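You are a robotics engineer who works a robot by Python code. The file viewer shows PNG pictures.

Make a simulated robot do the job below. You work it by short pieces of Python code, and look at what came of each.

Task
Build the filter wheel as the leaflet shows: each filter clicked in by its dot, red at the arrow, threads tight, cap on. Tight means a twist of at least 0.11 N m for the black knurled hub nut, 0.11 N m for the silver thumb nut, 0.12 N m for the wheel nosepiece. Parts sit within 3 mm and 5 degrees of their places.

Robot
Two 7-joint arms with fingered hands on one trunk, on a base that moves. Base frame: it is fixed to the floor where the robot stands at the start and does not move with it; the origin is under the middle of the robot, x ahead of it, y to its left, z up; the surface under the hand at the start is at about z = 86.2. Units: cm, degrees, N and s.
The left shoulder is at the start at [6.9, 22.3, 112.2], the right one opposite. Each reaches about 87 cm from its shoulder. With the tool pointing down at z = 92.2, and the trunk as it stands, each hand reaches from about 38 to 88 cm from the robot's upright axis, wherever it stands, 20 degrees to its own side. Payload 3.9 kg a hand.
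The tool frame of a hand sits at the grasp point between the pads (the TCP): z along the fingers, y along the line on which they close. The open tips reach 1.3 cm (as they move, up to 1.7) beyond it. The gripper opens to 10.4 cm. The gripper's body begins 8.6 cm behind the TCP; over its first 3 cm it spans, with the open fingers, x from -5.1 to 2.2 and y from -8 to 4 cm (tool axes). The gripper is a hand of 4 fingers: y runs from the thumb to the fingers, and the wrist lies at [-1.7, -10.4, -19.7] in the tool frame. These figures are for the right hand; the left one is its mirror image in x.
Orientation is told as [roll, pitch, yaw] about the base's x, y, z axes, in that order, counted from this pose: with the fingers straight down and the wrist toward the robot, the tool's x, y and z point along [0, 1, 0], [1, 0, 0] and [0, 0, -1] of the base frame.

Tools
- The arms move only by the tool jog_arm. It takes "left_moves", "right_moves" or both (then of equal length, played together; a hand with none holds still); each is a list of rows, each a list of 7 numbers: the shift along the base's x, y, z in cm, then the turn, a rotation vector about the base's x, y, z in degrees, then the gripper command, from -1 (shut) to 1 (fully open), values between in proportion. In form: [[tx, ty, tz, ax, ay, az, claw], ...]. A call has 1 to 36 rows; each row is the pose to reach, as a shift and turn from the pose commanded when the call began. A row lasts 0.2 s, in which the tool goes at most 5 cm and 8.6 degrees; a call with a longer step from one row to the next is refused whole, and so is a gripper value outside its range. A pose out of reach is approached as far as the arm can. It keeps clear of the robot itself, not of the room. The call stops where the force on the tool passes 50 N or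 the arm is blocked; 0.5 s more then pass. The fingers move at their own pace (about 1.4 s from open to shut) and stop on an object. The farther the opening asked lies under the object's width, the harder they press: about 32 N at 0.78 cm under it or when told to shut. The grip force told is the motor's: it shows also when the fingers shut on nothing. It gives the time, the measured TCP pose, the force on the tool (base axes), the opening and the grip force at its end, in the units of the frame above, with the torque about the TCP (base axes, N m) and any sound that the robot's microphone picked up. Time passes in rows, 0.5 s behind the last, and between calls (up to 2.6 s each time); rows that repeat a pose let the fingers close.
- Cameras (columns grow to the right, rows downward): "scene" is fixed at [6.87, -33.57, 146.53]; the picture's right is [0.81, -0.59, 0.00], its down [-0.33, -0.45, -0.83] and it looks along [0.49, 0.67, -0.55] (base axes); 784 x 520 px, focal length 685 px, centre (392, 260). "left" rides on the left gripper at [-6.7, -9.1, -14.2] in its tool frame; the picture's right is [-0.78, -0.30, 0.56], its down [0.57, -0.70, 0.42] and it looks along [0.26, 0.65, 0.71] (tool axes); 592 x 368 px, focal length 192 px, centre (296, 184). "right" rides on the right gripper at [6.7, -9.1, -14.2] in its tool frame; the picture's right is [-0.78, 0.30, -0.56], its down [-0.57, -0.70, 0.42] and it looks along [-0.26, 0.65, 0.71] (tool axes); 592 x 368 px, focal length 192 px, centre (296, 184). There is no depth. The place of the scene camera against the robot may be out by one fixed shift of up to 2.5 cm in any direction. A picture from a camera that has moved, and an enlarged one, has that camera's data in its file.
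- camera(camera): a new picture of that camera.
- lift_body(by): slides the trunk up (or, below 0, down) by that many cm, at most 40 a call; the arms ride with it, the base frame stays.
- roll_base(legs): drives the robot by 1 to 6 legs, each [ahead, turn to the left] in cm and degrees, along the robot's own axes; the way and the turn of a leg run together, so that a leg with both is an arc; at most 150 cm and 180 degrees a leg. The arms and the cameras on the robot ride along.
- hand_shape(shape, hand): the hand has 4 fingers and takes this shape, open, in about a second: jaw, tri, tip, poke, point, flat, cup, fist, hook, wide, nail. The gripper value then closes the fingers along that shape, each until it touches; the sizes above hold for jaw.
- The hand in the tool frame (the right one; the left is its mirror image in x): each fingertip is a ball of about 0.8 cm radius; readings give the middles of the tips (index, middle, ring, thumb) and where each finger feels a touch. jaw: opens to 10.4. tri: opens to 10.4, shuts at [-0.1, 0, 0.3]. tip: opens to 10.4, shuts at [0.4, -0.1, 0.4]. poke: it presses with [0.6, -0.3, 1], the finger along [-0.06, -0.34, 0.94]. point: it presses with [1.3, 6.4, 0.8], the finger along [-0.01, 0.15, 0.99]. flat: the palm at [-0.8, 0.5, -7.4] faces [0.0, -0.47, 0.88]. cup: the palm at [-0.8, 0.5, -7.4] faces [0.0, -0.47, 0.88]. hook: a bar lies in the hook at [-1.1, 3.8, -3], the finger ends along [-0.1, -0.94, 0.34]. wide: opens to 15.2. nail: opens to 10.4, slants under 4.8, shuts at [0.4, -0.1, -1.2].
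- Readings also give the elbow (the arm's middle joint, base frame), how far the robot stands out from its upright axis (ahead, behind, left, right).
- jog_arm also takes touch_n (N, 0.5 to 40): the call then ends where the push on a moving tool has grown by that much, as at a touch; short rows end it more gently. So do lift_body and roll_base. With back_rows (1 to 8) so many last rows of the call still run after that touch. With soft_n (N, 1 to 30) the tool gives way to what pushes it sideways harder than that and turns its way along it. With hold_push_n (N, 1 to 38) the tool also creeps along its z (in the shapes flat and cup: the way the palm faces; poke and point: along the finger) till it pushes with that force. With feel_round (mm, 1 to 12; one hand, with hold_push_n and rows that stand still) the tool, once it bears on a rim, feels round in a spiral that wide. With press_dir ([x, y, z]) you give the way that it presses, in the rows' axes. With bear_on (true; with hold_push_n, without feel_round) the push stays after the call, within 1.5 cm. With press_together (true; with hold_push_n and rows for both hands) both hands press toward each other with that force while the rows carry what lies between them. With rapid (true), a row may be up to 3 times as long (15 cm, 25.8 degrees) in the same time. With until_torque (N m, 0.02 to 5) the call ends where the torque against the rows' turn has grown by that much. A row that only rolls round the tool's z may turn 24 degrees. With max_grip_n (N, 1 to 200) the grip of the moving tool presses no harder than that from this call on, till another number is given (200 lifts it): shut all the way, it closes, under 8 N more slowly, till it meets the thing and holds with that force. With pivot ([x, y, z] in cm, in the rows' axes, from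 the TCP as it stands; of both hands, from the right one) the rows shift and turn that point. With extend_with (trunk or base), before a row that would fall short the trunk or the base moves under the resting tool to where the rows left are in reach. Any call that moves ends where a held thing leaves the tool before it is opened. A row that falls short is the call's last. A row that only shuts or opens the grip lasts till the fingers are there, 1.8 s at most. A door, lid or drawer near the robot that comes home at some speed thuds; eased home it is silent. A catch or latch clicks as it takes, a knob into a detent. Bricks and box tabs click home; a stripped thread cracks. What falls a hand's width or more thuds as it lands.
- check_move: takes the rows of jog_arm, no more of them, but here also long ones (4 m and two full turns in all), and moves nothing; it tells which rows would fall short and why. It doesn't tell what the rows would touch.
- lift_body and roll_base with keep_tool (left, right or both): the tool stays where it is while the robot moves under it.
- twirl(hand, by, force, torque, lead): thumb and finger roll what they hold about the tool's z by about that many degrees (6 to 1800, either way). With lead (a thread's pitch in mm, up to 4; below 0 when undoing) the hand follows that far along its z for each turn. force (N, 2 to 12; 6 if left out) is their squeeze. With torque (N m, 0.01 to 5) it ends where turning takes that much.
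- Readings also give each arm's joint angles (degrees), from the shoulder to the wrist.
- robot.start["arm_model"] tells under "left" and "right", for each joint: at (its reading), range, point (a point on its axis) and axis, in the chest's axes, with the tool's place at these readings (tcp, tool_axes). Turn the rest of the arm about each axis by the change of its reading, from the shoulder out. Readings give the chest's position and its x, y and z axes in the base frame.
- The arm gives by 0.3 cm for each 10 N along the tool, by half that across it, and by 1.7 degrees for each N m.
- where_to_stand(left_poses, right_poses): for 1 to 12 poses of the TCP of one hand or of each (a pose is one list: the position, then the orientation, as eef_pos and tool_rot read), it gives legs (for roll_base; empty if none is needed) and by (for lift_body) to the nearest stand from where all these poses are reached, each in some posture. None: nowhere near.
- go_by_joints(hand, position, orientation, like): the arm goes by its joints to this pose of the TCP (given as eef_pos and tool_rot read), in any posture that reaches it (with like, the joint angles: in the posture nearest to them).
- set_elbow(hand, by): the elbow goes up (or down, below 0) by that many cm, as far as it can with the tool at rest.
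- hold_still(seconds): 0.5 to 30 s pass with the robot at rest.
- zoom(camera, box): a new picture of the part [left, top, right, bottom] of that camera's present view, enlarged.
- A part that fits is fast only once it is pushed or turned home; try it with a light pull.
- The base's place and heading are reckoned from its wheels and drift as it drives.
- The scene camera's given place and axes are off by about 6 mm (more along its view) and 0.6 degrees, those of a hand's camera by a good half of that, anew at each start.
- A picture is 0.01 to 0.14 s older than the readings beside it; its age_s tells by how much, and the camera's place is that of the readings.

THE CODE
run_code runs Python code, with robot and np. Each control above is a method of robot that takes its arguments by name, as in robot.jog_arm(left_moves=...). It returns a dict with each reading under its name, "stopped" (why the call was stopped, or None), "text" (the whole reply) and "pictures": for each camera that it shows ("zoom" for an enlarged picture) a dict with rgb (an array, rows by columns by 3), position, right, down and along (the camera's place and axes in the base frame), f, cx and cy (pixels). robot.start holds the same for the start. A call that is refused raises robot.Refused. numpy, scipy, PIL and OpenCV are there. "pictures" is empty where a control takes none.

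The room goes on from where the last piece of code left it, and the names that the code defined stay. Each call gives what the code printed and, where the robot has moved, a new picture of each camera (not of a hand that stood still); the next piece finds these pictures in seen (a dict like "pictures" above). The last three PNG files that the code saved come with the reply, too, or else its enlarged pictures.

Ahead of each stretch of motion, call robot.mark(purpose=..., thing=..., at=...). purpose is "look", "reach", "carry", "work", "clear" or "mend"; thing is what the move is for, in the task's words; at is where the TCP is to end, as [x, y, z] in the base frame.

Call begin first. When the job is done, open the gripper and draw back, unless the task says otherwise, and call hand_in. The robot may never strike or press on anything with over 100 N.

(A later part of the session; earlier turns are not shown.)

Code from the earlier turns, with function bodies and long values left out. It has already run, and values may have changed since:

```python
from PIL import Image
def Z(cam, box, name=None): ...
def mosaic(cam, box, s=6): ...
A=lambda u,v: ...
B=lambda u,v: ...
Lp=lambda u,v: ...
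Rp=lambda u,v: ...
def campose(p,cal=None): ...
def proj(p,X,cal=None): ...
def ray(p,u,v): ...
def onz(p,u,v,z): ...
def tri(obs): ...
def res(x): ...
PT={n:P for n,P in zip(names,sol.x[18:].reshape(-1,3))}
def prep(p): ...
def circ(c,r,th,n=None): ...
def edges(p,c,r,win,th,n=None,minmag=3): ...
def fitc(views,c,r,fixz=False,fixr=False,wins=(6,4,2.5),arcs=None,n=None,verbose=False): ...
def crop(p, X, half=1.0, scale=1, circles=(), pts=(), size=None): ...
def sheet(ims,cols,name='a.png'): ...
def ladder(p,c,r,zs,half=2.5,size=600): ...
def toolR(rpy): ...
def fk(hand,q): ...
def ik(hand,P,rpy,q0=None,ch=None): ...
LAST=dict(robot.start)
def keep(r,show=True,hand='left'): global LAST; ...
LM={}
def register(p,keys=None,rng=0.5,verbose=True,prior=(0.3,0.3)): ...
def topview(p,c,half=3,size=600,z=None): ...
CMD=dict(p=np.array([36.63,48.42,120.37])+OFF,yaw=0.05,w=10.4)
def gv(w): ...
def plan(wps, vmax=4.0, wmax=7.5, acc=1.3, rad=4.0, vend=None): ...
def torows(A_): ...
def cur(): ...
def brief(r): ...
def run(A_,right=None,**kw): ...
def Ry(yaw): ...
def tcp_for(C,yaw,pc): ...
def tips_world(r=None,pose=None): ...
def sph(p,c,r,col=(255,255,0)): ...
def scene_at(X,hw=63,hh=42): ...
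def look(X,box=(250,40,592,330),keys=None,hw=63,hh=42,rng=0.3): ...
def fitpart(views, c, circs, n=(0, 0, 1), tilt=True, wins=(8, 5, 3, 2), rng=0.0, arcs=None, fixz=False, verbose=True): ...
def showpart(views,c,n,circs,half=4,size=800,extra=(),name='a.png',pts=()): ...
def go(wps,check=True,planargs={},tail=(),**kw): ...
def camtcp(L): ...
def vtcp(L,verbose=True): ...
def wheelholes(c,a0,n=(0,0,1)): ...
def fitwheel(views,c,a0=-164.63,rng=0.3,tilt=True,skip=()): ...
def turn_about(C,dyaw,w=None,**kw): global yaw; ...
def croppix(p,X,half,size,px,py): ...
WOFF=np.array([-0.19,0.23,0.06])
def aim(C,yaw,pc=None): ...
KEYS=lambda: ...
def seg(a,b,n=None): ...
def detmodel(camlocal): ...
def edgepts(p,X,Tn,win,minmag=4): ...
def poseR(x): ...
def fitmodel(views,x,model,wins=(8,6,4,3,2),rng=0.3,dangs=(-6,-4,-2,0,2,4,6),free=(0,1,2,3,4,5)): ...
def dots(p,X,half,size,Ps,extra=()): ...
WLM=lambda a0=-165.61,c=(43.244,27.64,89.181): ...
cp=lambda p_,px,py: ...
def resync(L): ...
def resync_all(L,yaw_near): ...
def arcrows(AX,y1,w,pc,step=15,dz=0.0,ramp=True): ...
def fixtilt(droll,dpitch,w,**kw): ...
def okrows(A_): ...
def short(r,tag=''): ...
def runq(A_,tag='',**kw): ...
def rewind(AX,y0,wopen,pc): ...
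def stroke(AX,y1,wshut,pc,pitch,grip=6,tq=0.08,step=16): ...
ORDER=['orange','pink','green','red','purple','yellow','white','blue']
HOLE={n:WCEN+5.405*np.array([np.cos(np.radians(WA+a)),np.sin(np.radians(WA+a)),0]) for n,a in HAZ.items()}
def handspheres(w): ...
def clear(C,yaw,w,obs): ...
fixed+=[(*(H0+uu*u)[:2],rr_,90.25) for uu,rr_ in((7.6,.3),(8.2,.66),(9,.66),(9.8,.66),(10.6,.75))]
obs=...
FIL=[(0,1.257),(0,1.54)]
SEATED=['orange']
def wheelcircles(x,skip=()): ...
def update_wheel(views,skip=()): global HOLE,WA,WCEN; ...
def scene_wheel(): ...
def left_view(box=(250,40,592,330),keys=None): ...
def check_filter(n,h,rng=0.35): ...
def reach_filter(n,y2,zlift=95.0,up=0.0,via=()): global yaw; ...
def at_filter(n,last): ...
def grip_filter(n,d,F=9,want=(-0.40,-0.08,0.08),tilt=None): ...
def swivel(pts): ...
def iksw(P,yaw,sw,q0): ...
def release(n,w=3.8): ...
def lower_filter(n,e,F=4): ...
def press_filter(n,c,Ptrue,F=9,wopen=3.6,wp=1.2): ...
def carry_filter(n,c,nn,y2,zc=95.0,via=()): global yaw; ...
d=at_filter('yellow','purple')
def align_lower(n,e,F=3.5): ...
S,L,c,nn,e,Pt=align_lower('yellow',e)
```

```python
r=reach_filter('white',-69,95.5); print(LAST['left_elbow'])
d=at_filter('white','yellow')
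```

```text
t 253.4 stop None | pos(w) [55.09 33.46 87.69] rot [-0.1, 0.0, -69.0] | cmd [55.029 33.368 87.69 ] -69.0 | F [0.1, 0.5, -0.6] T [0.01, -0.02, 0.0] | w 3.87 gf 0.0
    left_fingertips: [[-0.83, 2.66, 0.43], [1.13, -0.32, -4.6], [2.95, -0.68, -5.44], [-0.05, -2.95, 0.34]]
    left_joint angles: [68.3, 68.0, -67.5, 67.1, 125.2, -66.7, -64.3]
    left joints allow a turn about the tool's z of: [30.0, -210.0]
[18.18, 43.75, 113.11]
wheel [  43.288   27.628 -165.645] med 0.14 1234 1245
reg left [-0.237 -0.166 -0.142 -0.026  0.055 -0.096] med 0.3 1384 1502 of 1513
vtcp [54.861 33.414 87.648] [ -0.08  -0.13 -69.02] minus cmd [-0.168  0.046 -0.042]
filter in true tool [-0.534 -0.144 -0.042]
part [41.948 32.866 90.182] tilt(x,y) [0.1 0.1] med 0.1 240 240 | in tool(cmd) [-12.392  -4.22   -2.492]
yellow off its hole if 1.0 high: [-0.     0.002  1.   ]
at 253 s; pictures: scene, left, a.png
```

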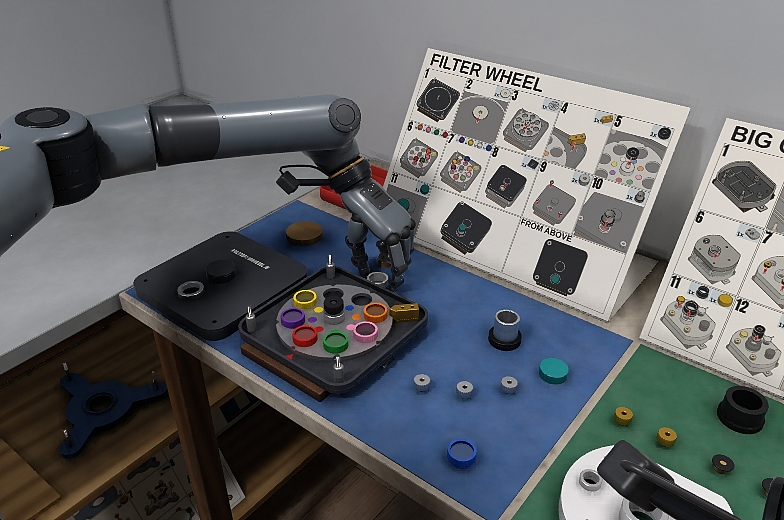

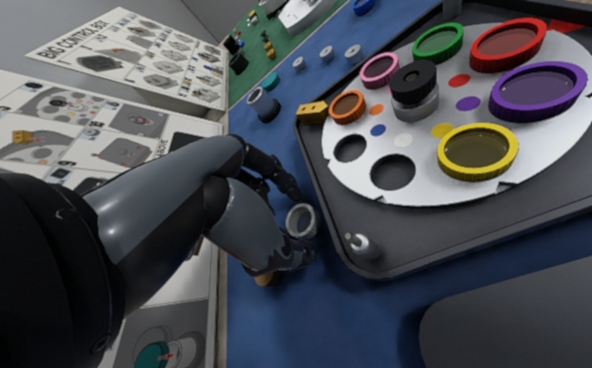

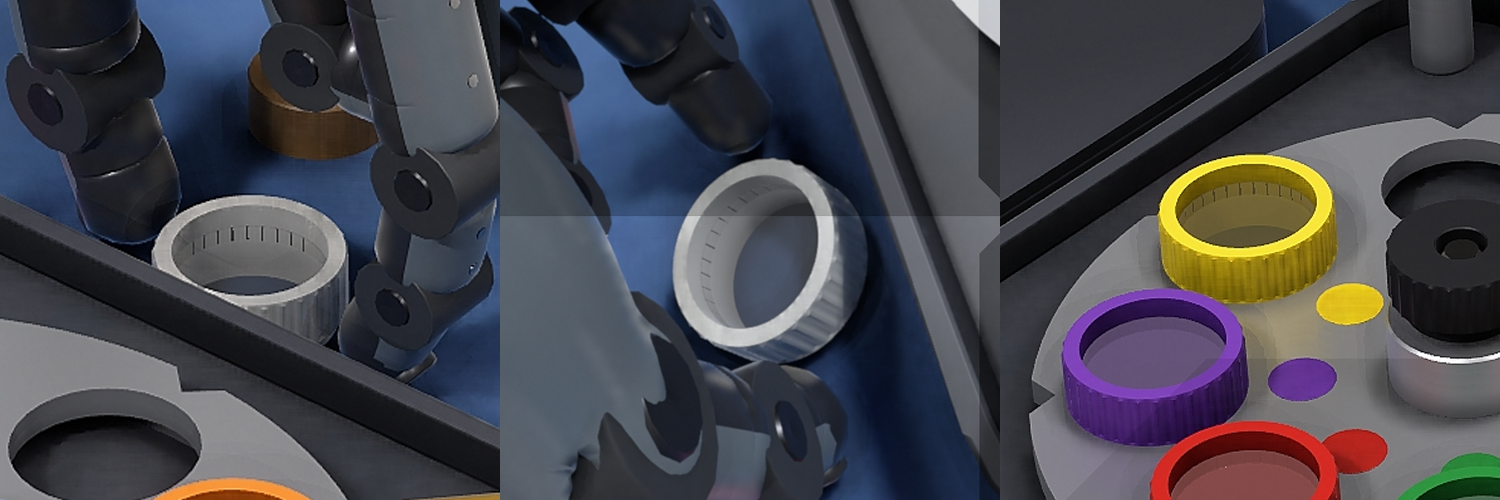

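```python
S,L,c,nn=grip_filter('white',d,want=(-0.42,-0.10,0.07),F=6)
if nn[2]>np.cos(np.radians(4)): S,L,c,nn,e=carry_filter('white',c,nn,-68,zc=95.0); print(LAST['left_elbow'])
else: showpart([S,L],c,nn,FIL)
```

```text
grip t 254.7 | stop None | rot [-0.1, 0.0, -69.0] F [0.1, -0.5, 0.9] T [-0.03, 0.0, 0.06] w 2.52 gf 5.9 q [68.2, 68.4, -67.5, 67.7, 125.2, -66.6, -64.1] []
[[-0.63, 1.37, 0.37], None, None, [-0.1, -1.75, 0.28]]
reg left [-0.352 -0.24  -0.138 -0.062 -0.044 -0.131] med 0.29 1228 1332 of 1346
part [54.435 33.682 87.703] tilt(x,y) [0.1 0.3] med 0.13 360 411 | in tool(cmd) [-0.328 -0.462  0.098]
vtcp [54.732 33.455 87.737] [ -0.03  -0.11 -68.98] minus cmd [-0.175  0.087 -0.065]
top in true tool [-0.366 -0.184  0.033]
t 257.0 stop None | pos(w) [46.24 31.98 91.13] rot [-0.3, -0.2, -68.5] | cmd [46.519 31.978 91.03 ] -68.0 | F [-0.1, 0.2, 0.4] T [0.01, -0.01, 0.0] | w 2.52 gf 6.3
    left_fingertips: [[-0.81, 1.84, 0.33], [1.06, -0.27, -5.8], [2.97, -0.51, -6.4], [0.12, -2.29, 0.27]]
    left_touch: [[-0.62, 1.37, 0.43], -, -, [0.06, -1.64, 0.31]]
    left_joint angles: [66.3, 88.5, -68.6, 97.2, 128.5, -58.5, -55.5]
    left joints allow a turn about the tool's z of: [140.0, -190.0]
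wheel [  43.288   27.628 -165.643] med 0.14 1164 1171
reg left [-0.205 -0.053 -0.052 -0.076  0.02  -0.102] med 0.28 1334 1424 of 1521
vtcp [46.214 32.081 91.14 ] [ -0.2   -0.28 -68.43] minus cmd [-0.305  0.103  0.11 ]
part [45.967 32.264 91.12 ] tilt(x,y) [ 0.2 -0.6] med 0.3 343 393 | in tool(cmd) [-0.404 -0.472 -0.09 ]
spigot end - hole [-0.081 -0.     0.519] top over wheel 1.938 top in true tool [-0.332 -0.126  0.018]
[10.18, 48.43, 117.75]
at 257 s; pictures: scene, left, a.png
```

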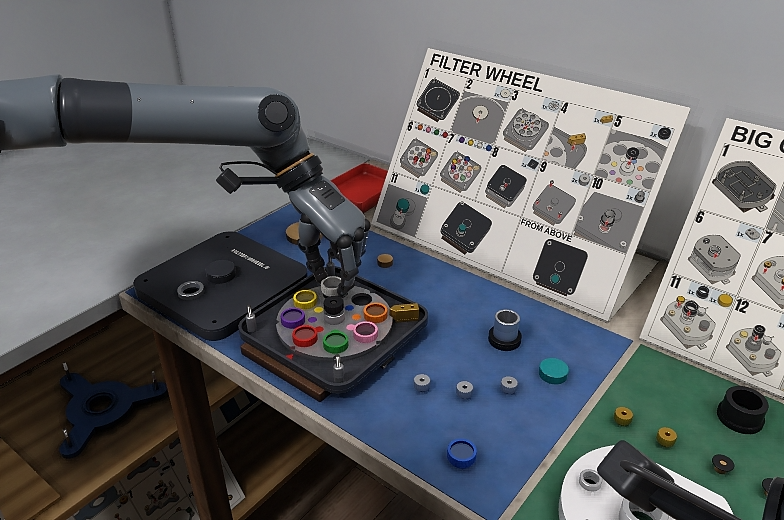

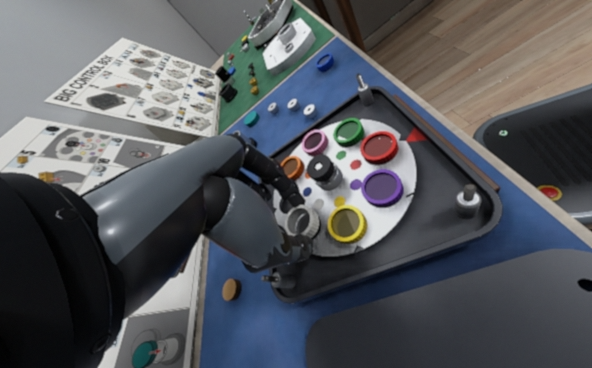

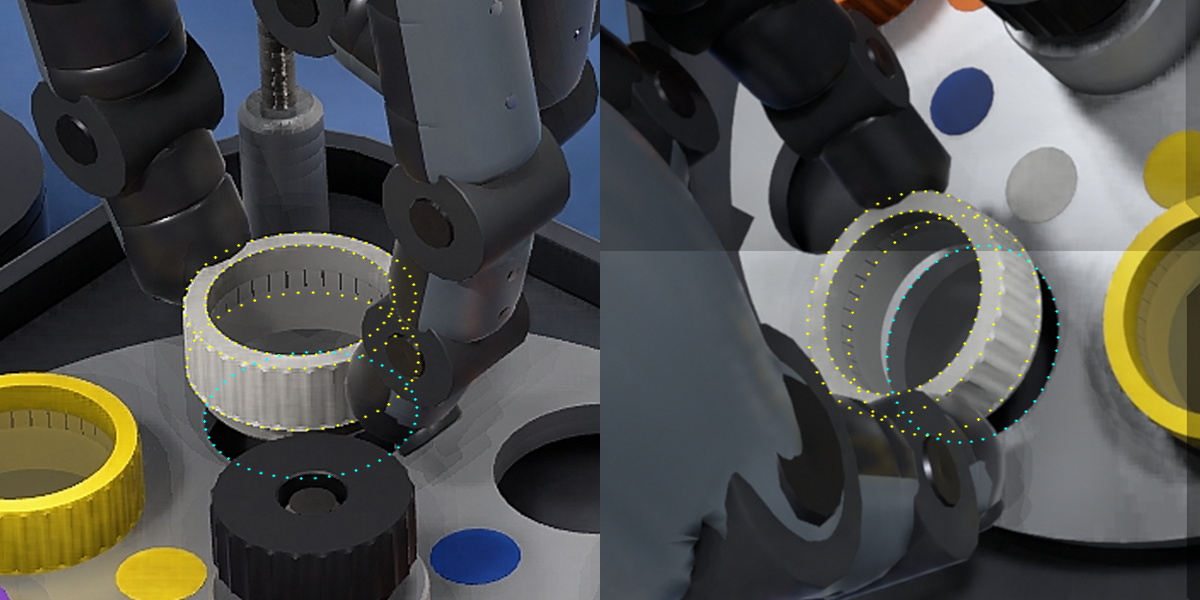

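```python
S,L,c,nn,e,Pt=align_lower('white',e,F=4)
```

```text
!! CMD uncertain
t 258.9 stop stopped in row 7 (left hand): the force on the tool changed by as much as was asked; the commanded pose now lies on the row's line, as far along as the tool got | pos(w) [46.39 31.98 90.5 ] rot [-0.3, -0.2, -68.5] | cmd [46.568 31.978 89.962] -68.0 | F [0.1, -0.2, 0.1] T [0.0, -0.01, -0.01] | w 2.47 gf 6.3
    left_fingertips: [[-0.81, 1.84, 0.33], [1.14, -0.16, -5.76], [2.98, -0.36, -6.33], [0.12, -2.29, 0.27]]
    left_touch: [[-0.8, 1.37, 0.49], -, -, [-0.02, -1.62, 0.3]]
    left_joint angles: [65.7, 87.7, -68.7, 96.6, 128.2, -58.1, -55.8]
    left joints allow a turn about the tool's z of: [140.0, -190.0]
    stopped in row 7 (left hand): the force on the tool changed by as much as was asked; the commanded pose now lies on the row's line, as far along as the tool got
wheel [  43.265   27.627 -166.026] med 0.15 1166 1171
reg left [-0.253 -0.221 -0.109 -0.018 -0.089 -0.123] med 0.24 1321 1388 of 1486
vtcp [46.335 32.036 90.381] [ -0.17  -0.25 -68.46] minus cmd [-0.232  0.057  0.42 ]
part [46.096 32.24  90.332] tilt(x,y) [ 0.8 -0.1] med 0.18 334 387 | in tool(cmd) [-0.339 -0.419 -0.371]
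spigot end - hole [ 0.026 -0.015 -0.27 ] top over wheel 1.15 top in true tool [-0.317 -0.143  0.048]
over t 261.7 | stop None | rot [-0.3, -0.2, -68.5] F [0.8, 0.0, 0.4] T [-0.01, 0.02, -0.01] w 1.3 gf 0.0 q [66.5, 88.1, -67.8, 96.4, 128.4, -59.6, -55.3] []
!! CMD uncertain
t 263.6 stop stopped in row 7 (left hand): the force on the tool changed by as much as was asked; the commanded pose now lies on the row's line, as far along as the tool got | pos(w) [46.72 32.04 91.1 ] rot [-0.3, -0.2, -68.5] | cmd [46.637 32.055 90.313] -68.0 | F [-1.0, -0.1, 3.7] T [-0.03, 0.01, 0.0] | w 1.29 gf 0.1
    left_fingertips: [[-0.77, 1.28, 0.38], [1.06, -0.43, -4.57], [3.01, -0.74, -5.36], [0.0, -1.43, 0.36]]
    left_touch: [[-0.78, 1.29, 1.1], -, -, [-0.07, -1.65, 1.13]]
    left_joint angles: [65.8, 87.7, -67.7, 96.3, 128.1, -59.1, -55.4]
    left joints allow a turn about the tool's z of: [140.0, -190.0]
    heard: snap
    stopped in row 7 (left hand): the force on the tool changed by as much as was asked; the commanded pose now lies on the row's line, as far along as the tool got
pressed
['orange', 'pink', 'green', 'red', 'purple', 'yellow', 'white']
at 264 s; pictures: scene, left, a.png
```

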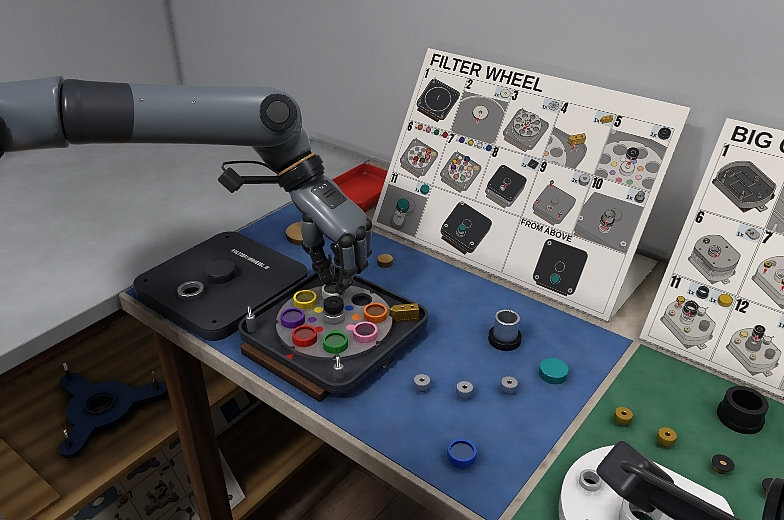

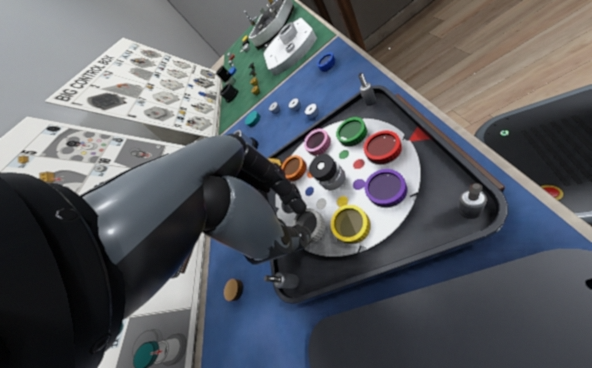

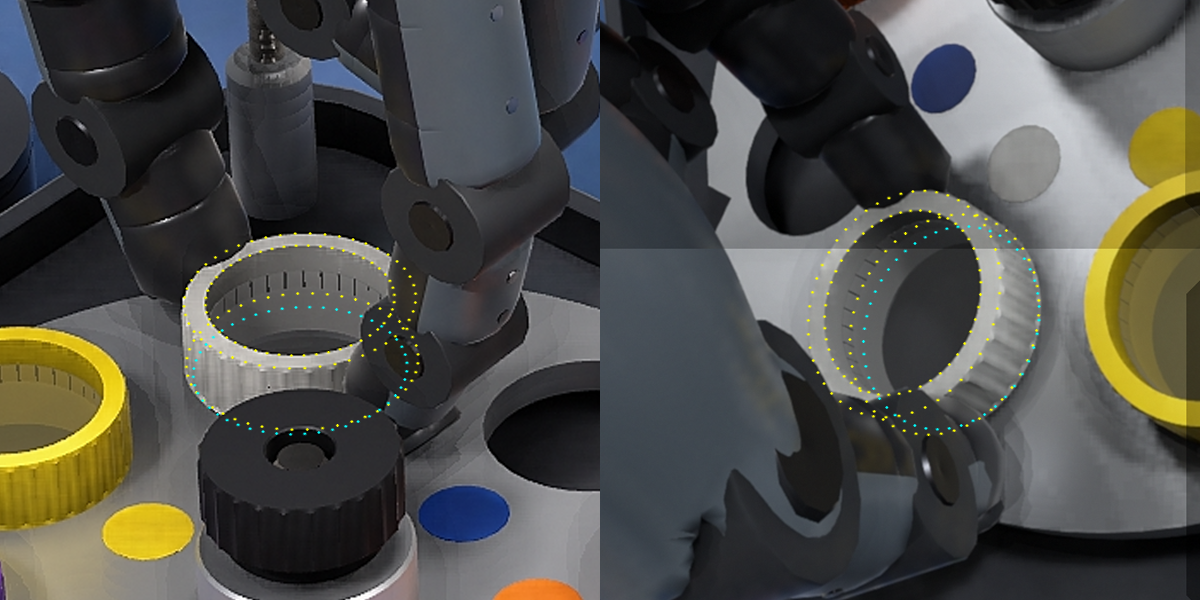

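```python
r=reach_filter('blue',-105,95.7); print(LAST['left_elbow'])
d=at_filter('blue','white')
```

```text
t 267.0 stop None | pos(w) [43.57  1.66 87.87] rot [-0.2, 0.1, -105.1] | cmd [43.706  1.587 87.69 ] -105.0 | F [0.0, -0.7, -0.1] T [0.0, 0.0, 0.01] | w 3.78 gf 0.1
    left_fingertips: [[-0.84, 2.69, 0.52], [1.06, -0.43, -4.57], [3.01, -0.74, -5.36], [0.06, -2.88, 0.3]]
    left_joint angles: [75.3, 51.0, -71.2, 96.7, 116.2, -62.2, -52.9]
    left joints allow a turn about the tool's z of: [140.0, -190.0]
[24.3, 36.61, 112.45]
wheel [  43.258   27.623 -165.898] med 0.13 1273 1286
reg left [-0.317 -0.022  0.001 -0.239  0.206 -0.015] med 0.29 140 154 of 169
vtcp [43.337  1.745 87.9  ] [  -0.22   -0.09 -104.99] minus cmd [-0.369  0.158  0.21 ]
filter in true tool [-0.425 -0.081  0.211]
part [46.036 32.262 90.182] tilt(x,y) [0.  0.1] med 0.1 236 240 | in tool(cmd) [ -5.688 -30.233  -2.492]
white off its hole if 1.0 high: [0.003 0.    1.   ]
at 267 s; pictures: scene, left, a.png
```

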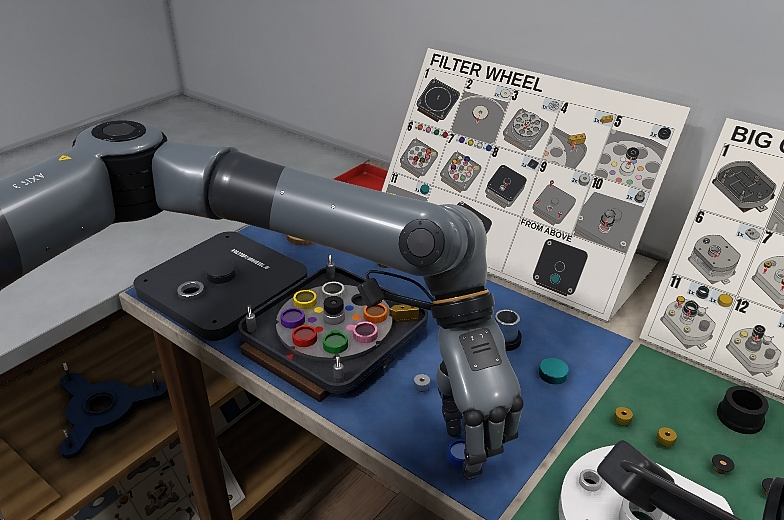

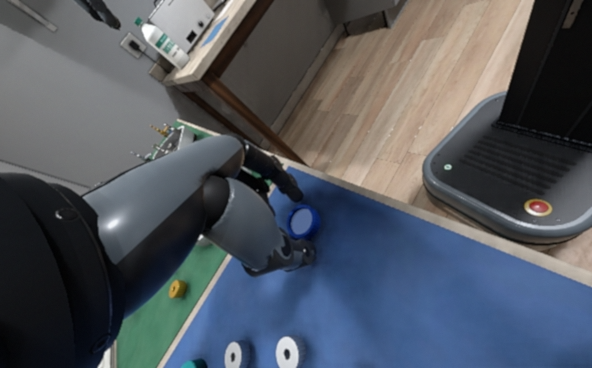

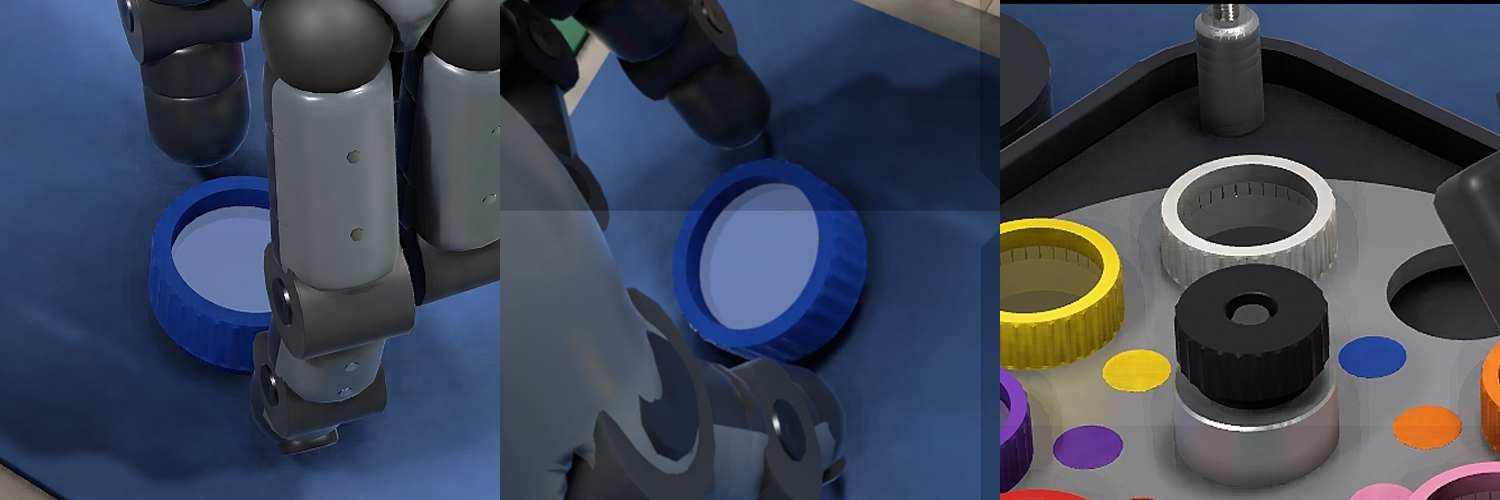

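```python
S,L,c,nn=grip_filter('blue',d,want=(-0.42,-0.10,0.06),F=6)
obs=fixed+[(*HOLE[m][:2],1.58,90.18) for m in ORDER[:7]]
print({y:round(clear(HOLE['blue']+[0,0,0.85],y,3.0,obs),2) for y in range(-140,-126,2)})
if nn[2]>np.cos(np.radians(4)): S,L,c,nn,e=carry_filter('blue',c,nn,-133,zc=95.5); print(LAST['left_elbow'])
else: showpart([S,L],c,nn,FIL)
```

```text
grip t 268.4 | stop None | rot [-0.1, 0.2, -105.1] F [0.9, -0.9, 0.7] T [0.01, -0.01, -0.03] w 2.74 gf 5.5 q [75.2, 50.9, -71.2, 96.6, 116.0, -62.1, -53.0] []
[[-0.82, 1.41, 0.46], None, None, [0.04, -1.55, 0.16]]
Traceback (most recent call last):
  File "code94", line 2, in <module>
    S,L,c,nn=grip_filter('blue',d,want=(-0.42,-0.10,0.06),F=6)
             ~~~~~~~~~~~^^^^^^^^^^^^^^^^^^^^^^^^^^^^^^^^^^^^^^
  File "code74", line 12, in grip_filter
    S=scene_at(PT[n]); L=left_view(); c,nn=fitpart([S,L],PT[n],FIL,rng=0.25); P,Rt=vtcp(L); print('top in true tool',Rt.T@(c-P)-HE); return S,L,c,nn
                         ~~~~~~~~~^^
  File "code69", line 25, in left_view
    L=mosaic('left',list(box)); L['dv']=np.r_[-0.25,-0.2,-0.08,0,0,0]; register(L,keys or KEYS(),rng=0.36); L['cmd']=cur(); return L
                                                                       ~~~~~~~~^^^^^^^^^^^^^^^^^^^^^^^^^^^
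  File "code16", line 22, in register
    X=np.concatenate([circ(c,r,th) for c,r,th in use]); X2=np.concatenate([circ(c,r,th+1e-3) for c,r,th in use])
ValueError: need at least one array to concatenate
at 268 s; pictures: scene, left, 1943_zoom.png, 1944_zoom.png, 1945_zoom.png
```

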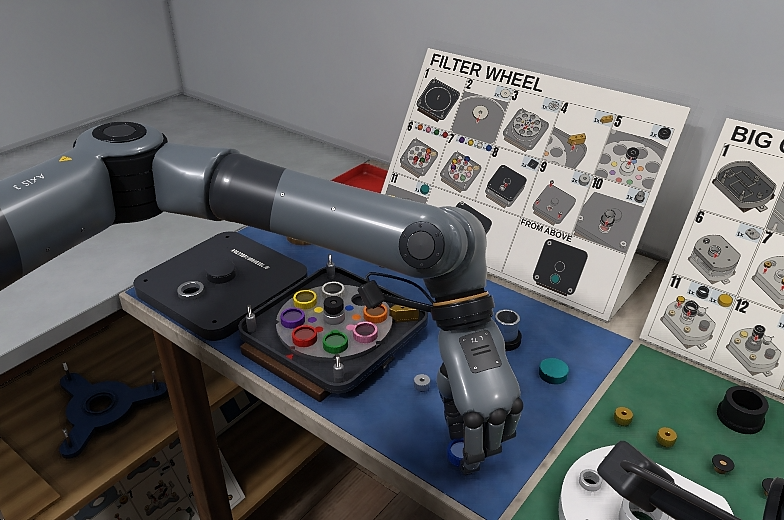

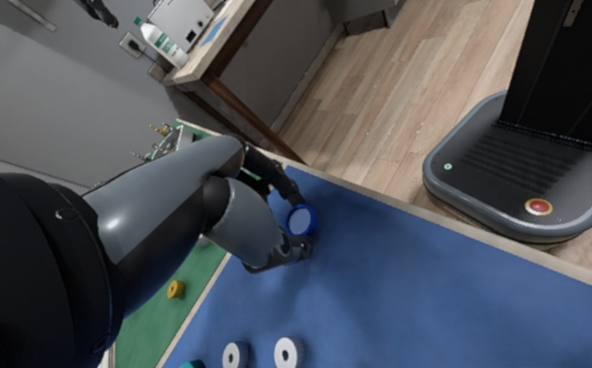

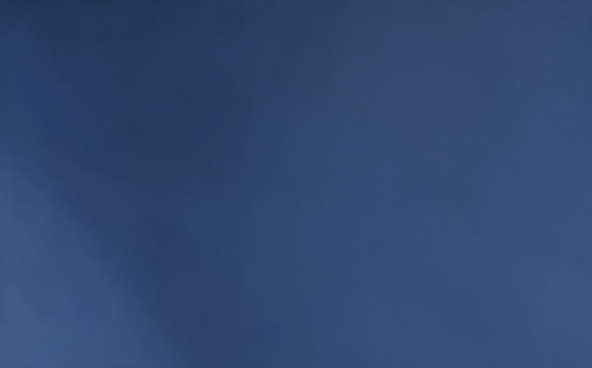

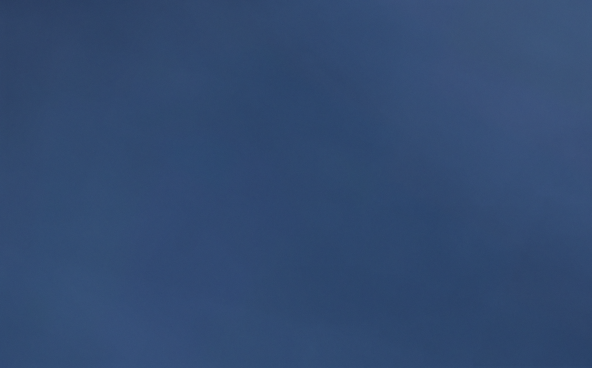

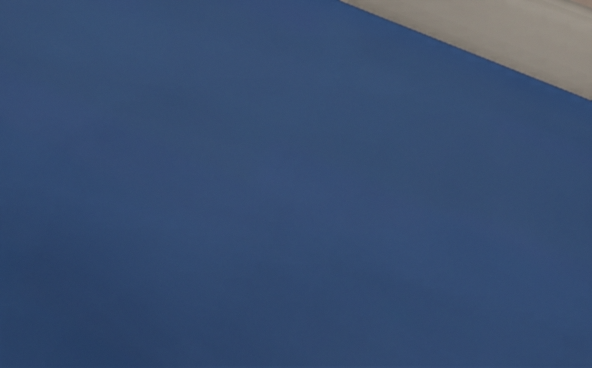

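```python
import inspect
S=scene_at(PT['blue']); L=left_view(box=(200,100,420,368)); P,Rt=vtcp(L)
c,nn=fitpart([S,L],PT['blue'],FIL,rng=0.2)
showpart([S,L],c,nn,FIL+[(-1.0,1.55)],size=700)
print(LAST['text'])
```

```text
reg left [-0.389 -0.08  -0.049  0.03   0.131 -0.165] med 0.08 82 82 of 82
vtcp [43.308  1.733 87.702] [  -0.12    0.23 -105.16] minus cmd [-0.388  0.163  0.163]
part [43.182  2.063 87.781] tilt(x,y) [0.2 0.3] med 0.34 287 329 | in tool(cmd) [-0.624 -0.344 -0.241]
time_s: 268.4
left_eef_pos: [43.74, 1.97, 87.76]
left_tool_rot: [-0.1, 0.2, -105.1]
left_ft_force: [0.9, -0.9, 0.7]
left_torque: [0.01, -0.01, -0.03]
left_gripper_width: 2.74
left_gripper_force: 5.5
left_shape: tip
left_fingertips: [[-0.78, 1.95, 0.39], [1.11, -0.3, -5.13], [2.99, -0.72, -5.98], [0.12, -2.3, 0.15]]
left_touch: [[-0.82, 1.41, 0.46], -, -, [0.04, -1.55, 0.16]]
left_joint angles: [75.2, 50.9, -71.2, 96.6, 116.0, -62.1, -53.0]
left_elbow: [24.2, 36.66, 112.53]
right_eef_pos: [36.63, -31.69, 106.99]
right_tool_rot: [0.0, 0.1, 0.1]
right_ft_force: [-1.0, 0.0, -0.1]
right_torque: [-0.04, 0.01, -0.01]
right_gripper_width: 10.38
right_gripper_force: 0.1
right_shape: jaw
right_fingertips: [[1.23, 5.99, 0.35], [-1.13, 5.98, 0.41], [-3.51, 6.08, -0.03], [-0.06, -5.96, 0.15]]
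right_joint angles: [72.1, 120.7, -59.3, 120.5, -77.7, 59.0, -155.7]
right_elbow: [-4.49, -48.51, 124.9]
left joints allow a turn about the tool's z of: [140.0, -190.0]
trunk travel left (down, up): [-57.6, 36.4]
robot x, y, heading: [-9.98, 0.11, -0.1]
stands out: [63.3, 23.5, 43.2, 56.0]
chest position: [-9.79, 0.04, 112.23]
chest axes: [[1.0, 0.002, -0.0002], [-0.002, 1.0, 0.0001], [0.0002, -0.0001, 1.0]]
at 268 s; pictures: a.png
```

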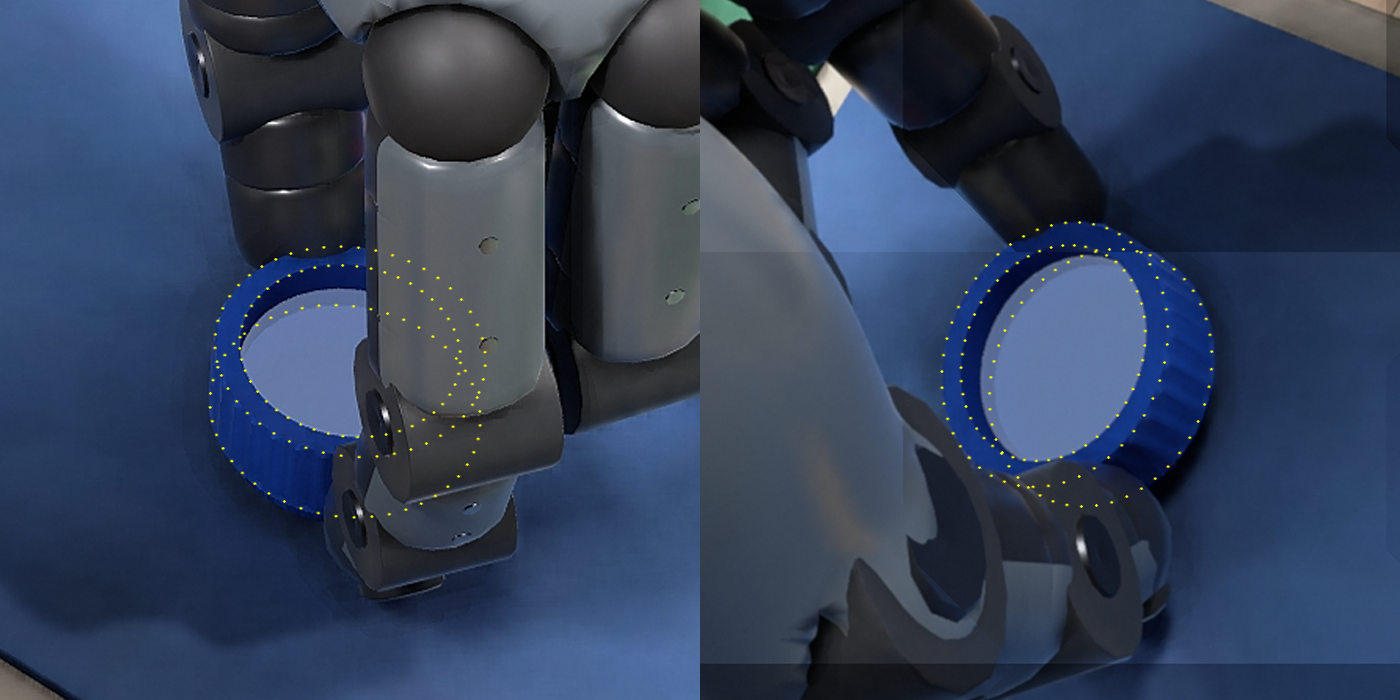

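```python
S,L,c,nn,e=carry_filter('blue',c,nn,-133,zc=95.5)
```

```text
t 271.8 stop None | pos(w) [48.89 28.34 90.63] rot [-0.1, 0.1, -133.1] | cmd [48.86 28.33 90.69] -133.0 | F [0.1, 0.5, 0.0] T [-0.01, -0.01, 0.02] | w 2.66 gf 6.2
    left_fingertips: [[-0.85, 1.83, 0.35], [1.15, -0.18, -5.69], [3.1, -0.51, -6.36], [0.01, -2.26, 0.33]]
    left_touch: [[-0.7, 1.27, 0.44], -, -, [-0.1, -1.67, 0.27]]
    left_joint angles: [73.8, 56.5, -64.6, 61.9, 122.9, -104.7, -108.2]
    left joints allow a turn about the tool's z of: [70.0, -260.0]
wheel [  43.258   27.623 -165.899] med 0.12 1240 1253
reg left [-0.25   0.002 -0.06  -0.016  0.017 -0.195] med 0.24 949 1012 of 1243
vtcp [48.551 28.557 90.686] [   0.11   -0.02 -133.02] minus cmd [-0.309  0.227 -0.005]
part [48.623 28.957 90.592] tilt(x,y) [-1.3 -1.6] med 0.37 241 291 | in tool(cmd) [-0.601 -0.297  0.098]
spigot end - hole [ 0.156  0.058 -0.009] top over wheel 1.41 top in true tool [-0.39  -0.207  0.093]
at 272 s; pictures: scene, left, a.png
```

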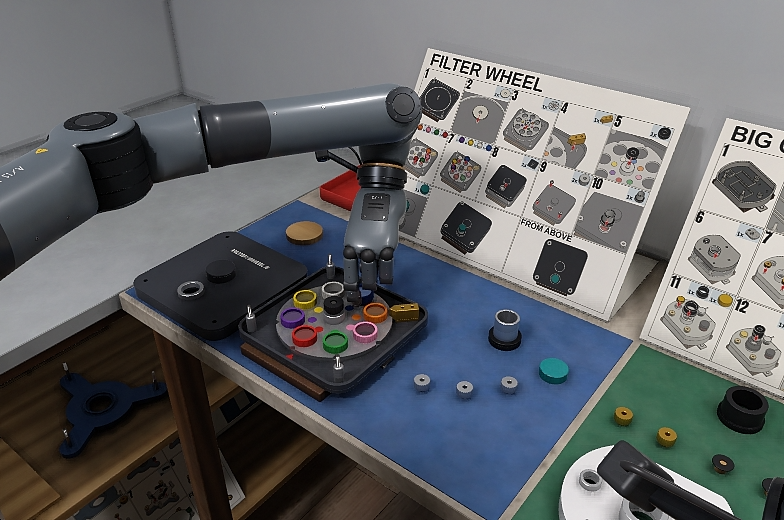

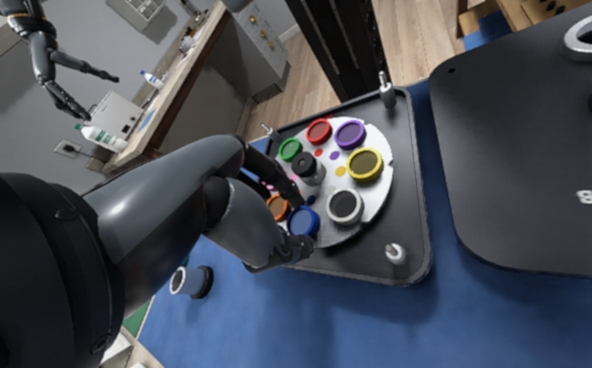

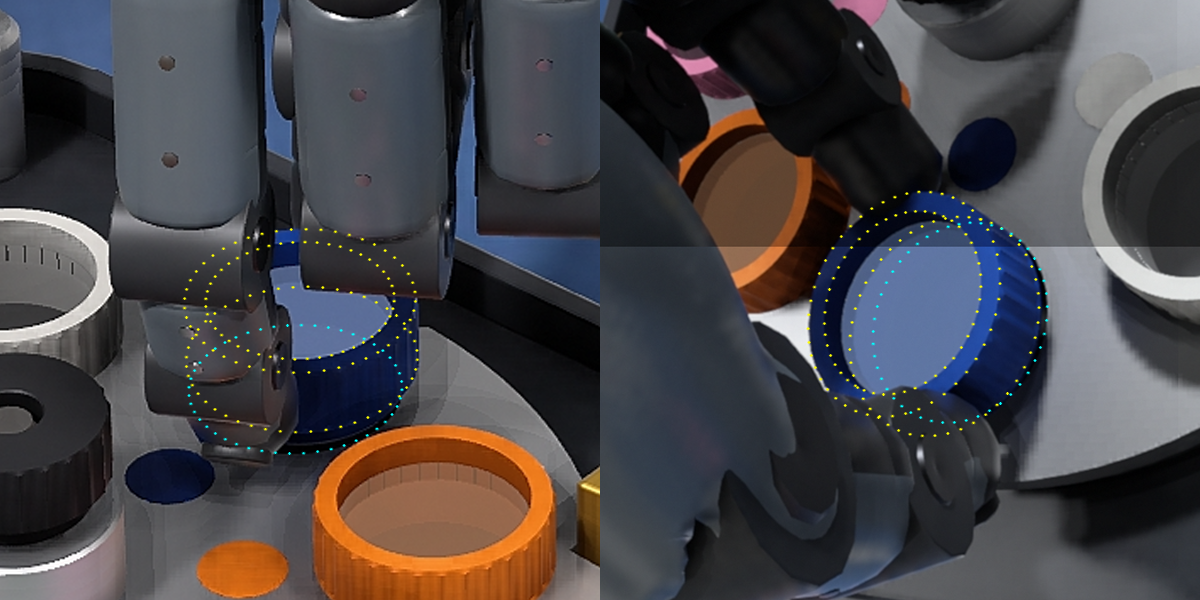

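```python
n='blue'
p=CMD['p']-[0.85*e[0],0.85*e[1],-0.03]; runq([[*p,CMD['yaw'],2.0]],'align')
S,L,c,nn,e=check_filter(n,1.43,rng=0.2)
if np.hypot(e[0],e[1])<=0.13:
    S,L,c,nn,e,Pt=lower_filter(n,np.array([0.6*e[0],0.6*e[1],e[2]]),F=3.5)
print(SEATED)
```

```text
align t 272.3 | stop None | rot [-0.1, 0.1, -133.1] F [0.3, -0.6, 0.4] T [0.01, 0.0, 0.04] w 2.66 gf 6.8 q [73.7, 57.0, -64.5, 62.8, 123.1, -104.5, -107.8] []
wheel [  43.259   27.623 -166.071] med 0.12 1234 1247
reg left [-0.279  0.016 -0.087 -0.012  0.029 -0.081] med 0.24 955 1012 of 1243
vtcp [48.453 28.482 90.749] [   0.1     0.04 -133.01] minus cmd [-0.274  0.202  0.029]
part [48.523 28.883 90.653] tilt(x,y) [-1.4 -1.7] med 0.37 255 297 | in tool(cmd) [-0.56  -0.301  0.068]
spigot end - hole [0.053 0.    0.052] top over wheel 1.471 top in true tool [-0.392 -0.206  0.097]
t 273.4 stop None | pos(w) [48.58 28.34 90.34] rot [0.0, 0.1, -133.1] | cmd [48.695 28.281 90.119] -133.0 | F [0.1, -0.6, 2.3] T [-0.03, 0.07, -0.01] | w 2.65 gf 6.5
    left_fingertips: [[-0.85, 1.83, 0.35], [1.15, -0.18, -5.69], [3.1, -0.51, -6.36], [0.01, -2.26, 0.33]]
    left_touch: [[-0.86, 1.41, 0.64], -, -, [-0.08, -1.7, 0.38]]
    left_joint angles: [73.2, 57.0, -64.4, 63.0, 122.9, -104.2, -108.0]
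    left joints allow a turn about the tool's z of: [70.0, -260.0]
wheel [  43.252   27.621 -166.252] med 0.17 1227 1246
reg left [-0.339 -0.099  0.019 -0.016 -0.011 -0.149] med 0.24 932 998 of 1243
vtcp [48.332 28.474 90.357] [   0.16    0.07 -132.99] minus cmd [-0.363  0.193  0.238]
part [48.435 28.886 90.288] tilt(x,y) [-1.6 -0.7] med 0.34 242 288 | in tool(cmd) [-0.603 -0.266 -0.169]
spigot end - hole [-0.027 -0.003 -0.314] top over wheel 1.106 top in true tool [-0.376 -0.237  0.069]
['orange', 'pink', 'green', 'red', 'purple', 'yellow', 'white']
at 273 s; pictures: scene, left, a.png
```

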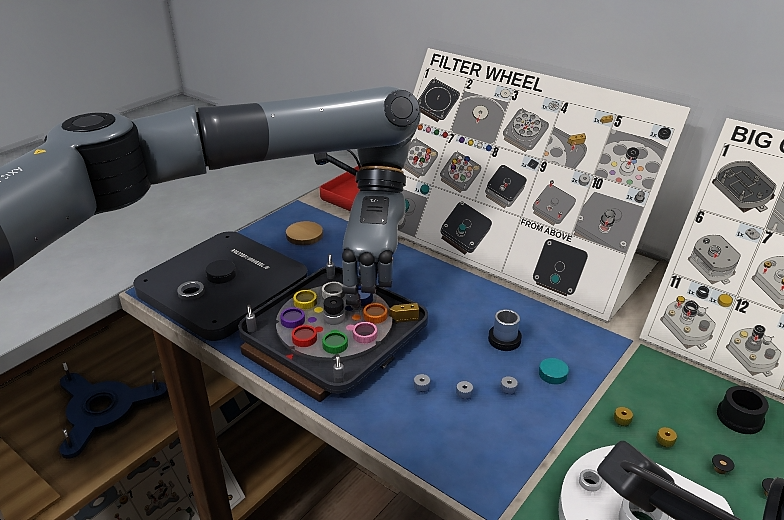

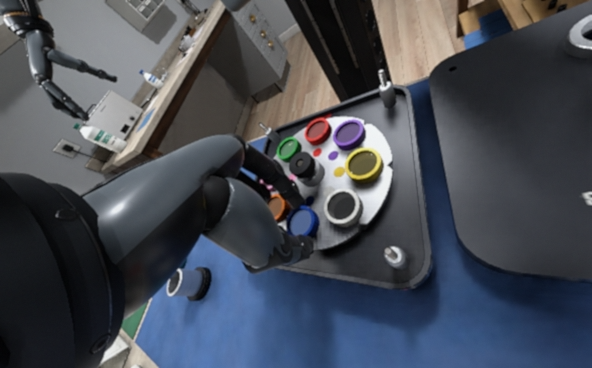

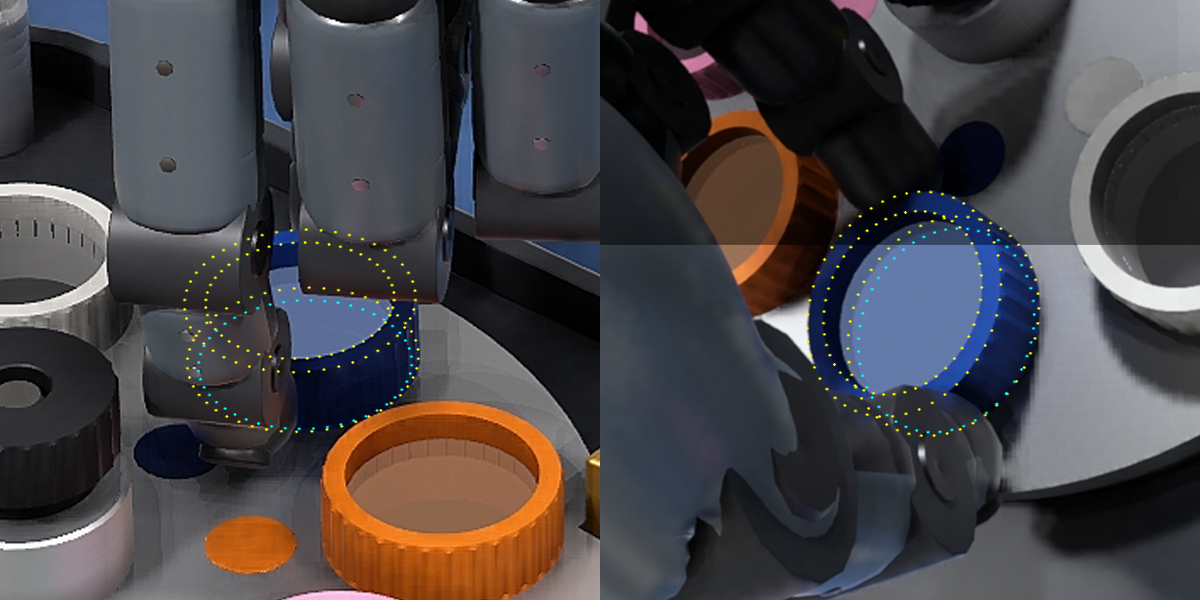

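```python
Pt2=Pt.copy(); Pt2[2]=CMD['p'][2]+WOFF[2]+0.08
r=press_filter('blue',c,Pt2,wopen=3.4)
print(SEATED)
S,L,c,nn,e=check_filter('blue',1.0,rng=0.12)
```

```text
over t 275.8 | stop None | rot [-0.1, 0.1, -133.1] F [-0.1, 0.5, 0.0] T [0.02, 0.0, 0.02] w 1.37 gf 0.1 q [74.2, 57.3, -63.7, 62.9, 123.2, -105.5, -107.2] []
!! CMD uncertain
t 277.5 stop stopped in row 6 (left hand): the force on the tool changed by as much as was asked; the commanded pose now lies on the row's line, as far along as the tool got | pos(w) [48.88 28.37 91.28] rot [-0.1, 0.1, -133.1] | cmd [48.814 28.357 90.188] -133.0 | F [0.7, 0.9, 2.0] T [-0.01, 0.02, -0.01] | w 1.15 gf 0.0
    left_fingertips: [[-0.79, 1.3, 0.41], [1.17, -0.44, -4.53], [2.98, -0.68, -5.4], [-0.01, -1.58, 0.36]]
    left_touch: [[-1.09, 1.4, 1.32], -, -, -]
    left_joint angles: [73.9, 56.6, -63.5, 61.8, 122.6, -105.6, -107.7]
    left joints allow a turn about the tool's z of: [70.0, -260.0]
    heard: snap
    stopped in row 6 (left hand): the force on the tool changed by as much as was asked; the commanded pose now lies on the row's line, as far along as the tool got
['orange', 'pink', 'green', 'red', 'purple', 'yellow', 'white', 'blue']
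wheel [  43.255   27.623 -166.372] med 0.16 1254 1259
reg left [-0.252 -0.002 -0.036 -0.131 -0.009 -0.089] med 0.26 932 1003 of 1257
vtcp [48.606 28.601 91.352] [   0.11   -0.03 -132.98] minus cmd [-0.207  0.244  0.192]
part [48.507 28.899 90.173] tilt(x,y) [-0.2 -0.3] med 0.37 220 279 | in tool(cmd) [-0.593 -0.187  0.987]
spigot end - hole [ 0.006  0.009 -0.429] top over wheel 0.991 top in true tool [-0.448 -0.016  1.178]
at 277 s; pictures: scene, left, a.png
```

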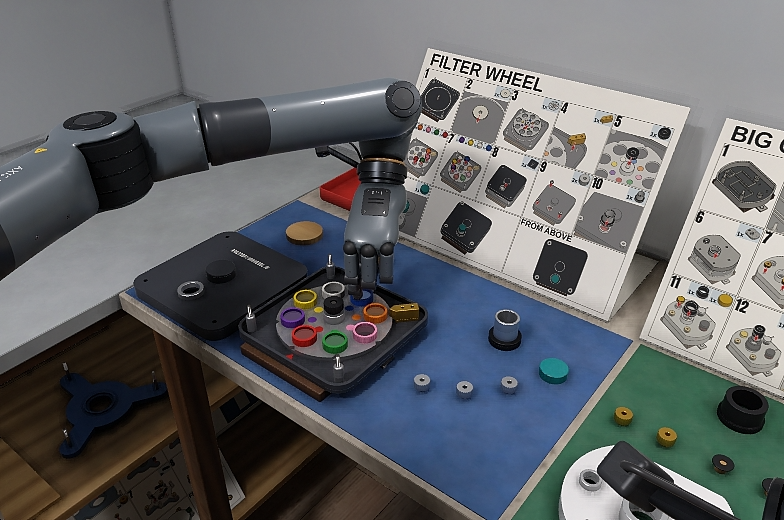

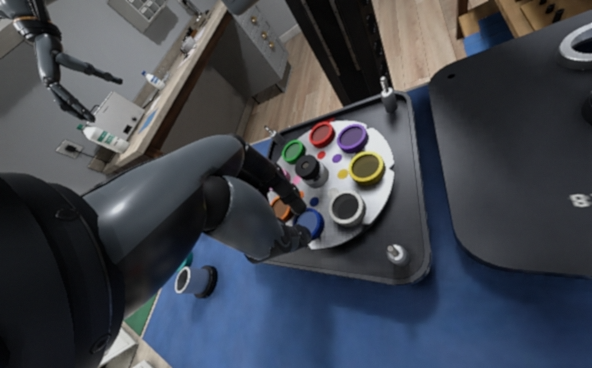

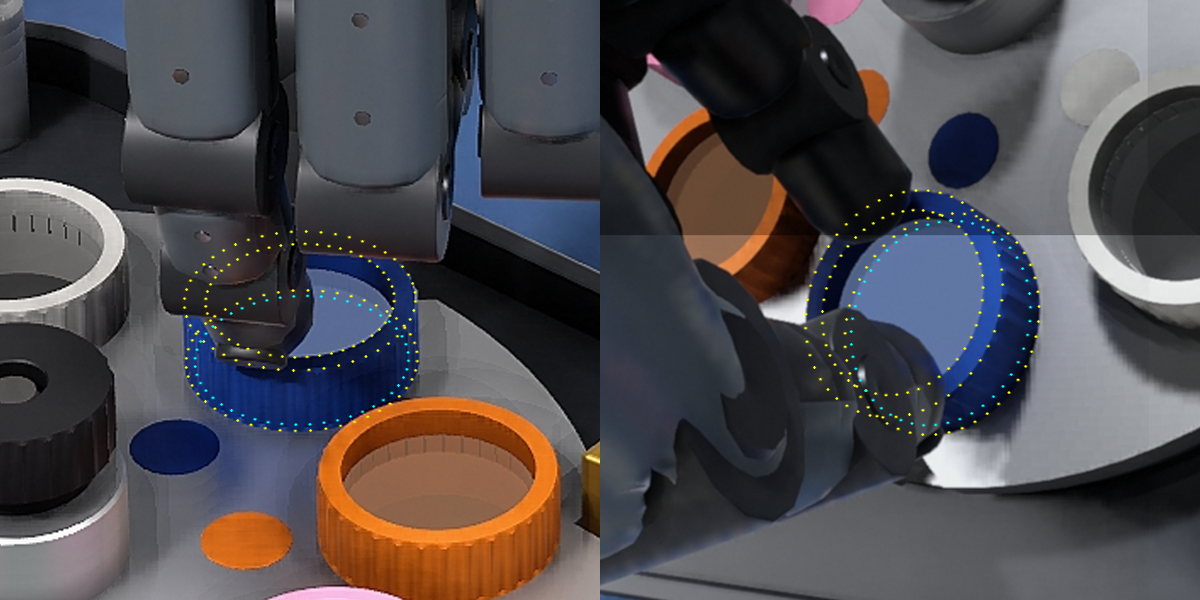

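```python
resync(L)
KN=np.array([35.995,46.921,89.594]); YC=-72.
PCT=np.array([0.0,0.0,0.0])
T=aim([KN[0],KN[1],94.0],YC,[0,0,0]); p=CMD['p'].copy()
robot.mark(purpose='reach',thing='cover',at=[float(T[0]),float(T[1]),89.5])
r=go([[p[0],p[1],96.5,-133,2.5],[T[0],T[1],96.5,YC,10.4],[*T,YC,10.4]],planargs=dict(rad=4,vmax=4.0,wmax=8))
r=keep(robot.hand_shape(shape='tri',hand='left'),False); brief(r); CMD['w']=10.4
Sw=scene_wheel(); update_wheel([Sw])
big=mosaic('scene',[130,215,440,410],s=4); Image.fromarray(big['rgb']).save('a.png')
lf=mosaic('scene',[380,100,680,330],s=5); Image.fromarray(lf['rgb']).save('b.png')
```

```text
vtcp [48.606 28.601 91.352] [   0.11   -0.03 -132.98] minus cmd [-0.207  0.244  0.192]
cmd z -> 91.29209221702672
t 280.3 stop None | pos(w) [36.06 46.56 94.13] rot [0.1, 0.0, -72.3] | cmd [36.185 46.691 93.94 ] -72.0 | F [-0.1, -1.2, 1.2] T [-0.01, 0.0, -0.02] | w 9.49 gf 0.0
    left_fingertips: [[-1.18, 5.45, 0.38], [1.17, -0.44, -4.53], [2.98, -0.68, -5.4], [0.01, -5.99, 0.06]]
    left_joint angles: [54.2, 108.2, -62.0, 93.8, 144.2, -72.5, -80.5]
    left joints allow a turn about the tool's z of: [120.0, -60.0]
t 281.2 stop None | pos(w) [36.08 46.59 94.08] rot [0.1, 0.0, -72.4] | cmd [36.185 46.691 93.94 ] -72.0 | F [0.1, 0.7, -0.6] T [0.02, 0.01, -0.01] | w 9.41 gf 0.0
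    left_fingertips: [[-1.18, 5.45, 0.38], [1.09, 5.59, 0.41], [2.98, -0.68, -5.4], [0.01, -5.99, 0.06]]
    left_joint angles: [54.2, 108.1, -62.0, 93.7, 144.2, -72.5, -80.6]
wheel [  43.254   27.622 -166.356] med 0.12 1435 1440
at 284 s; pictures: scene, left, a.png, b.png
```

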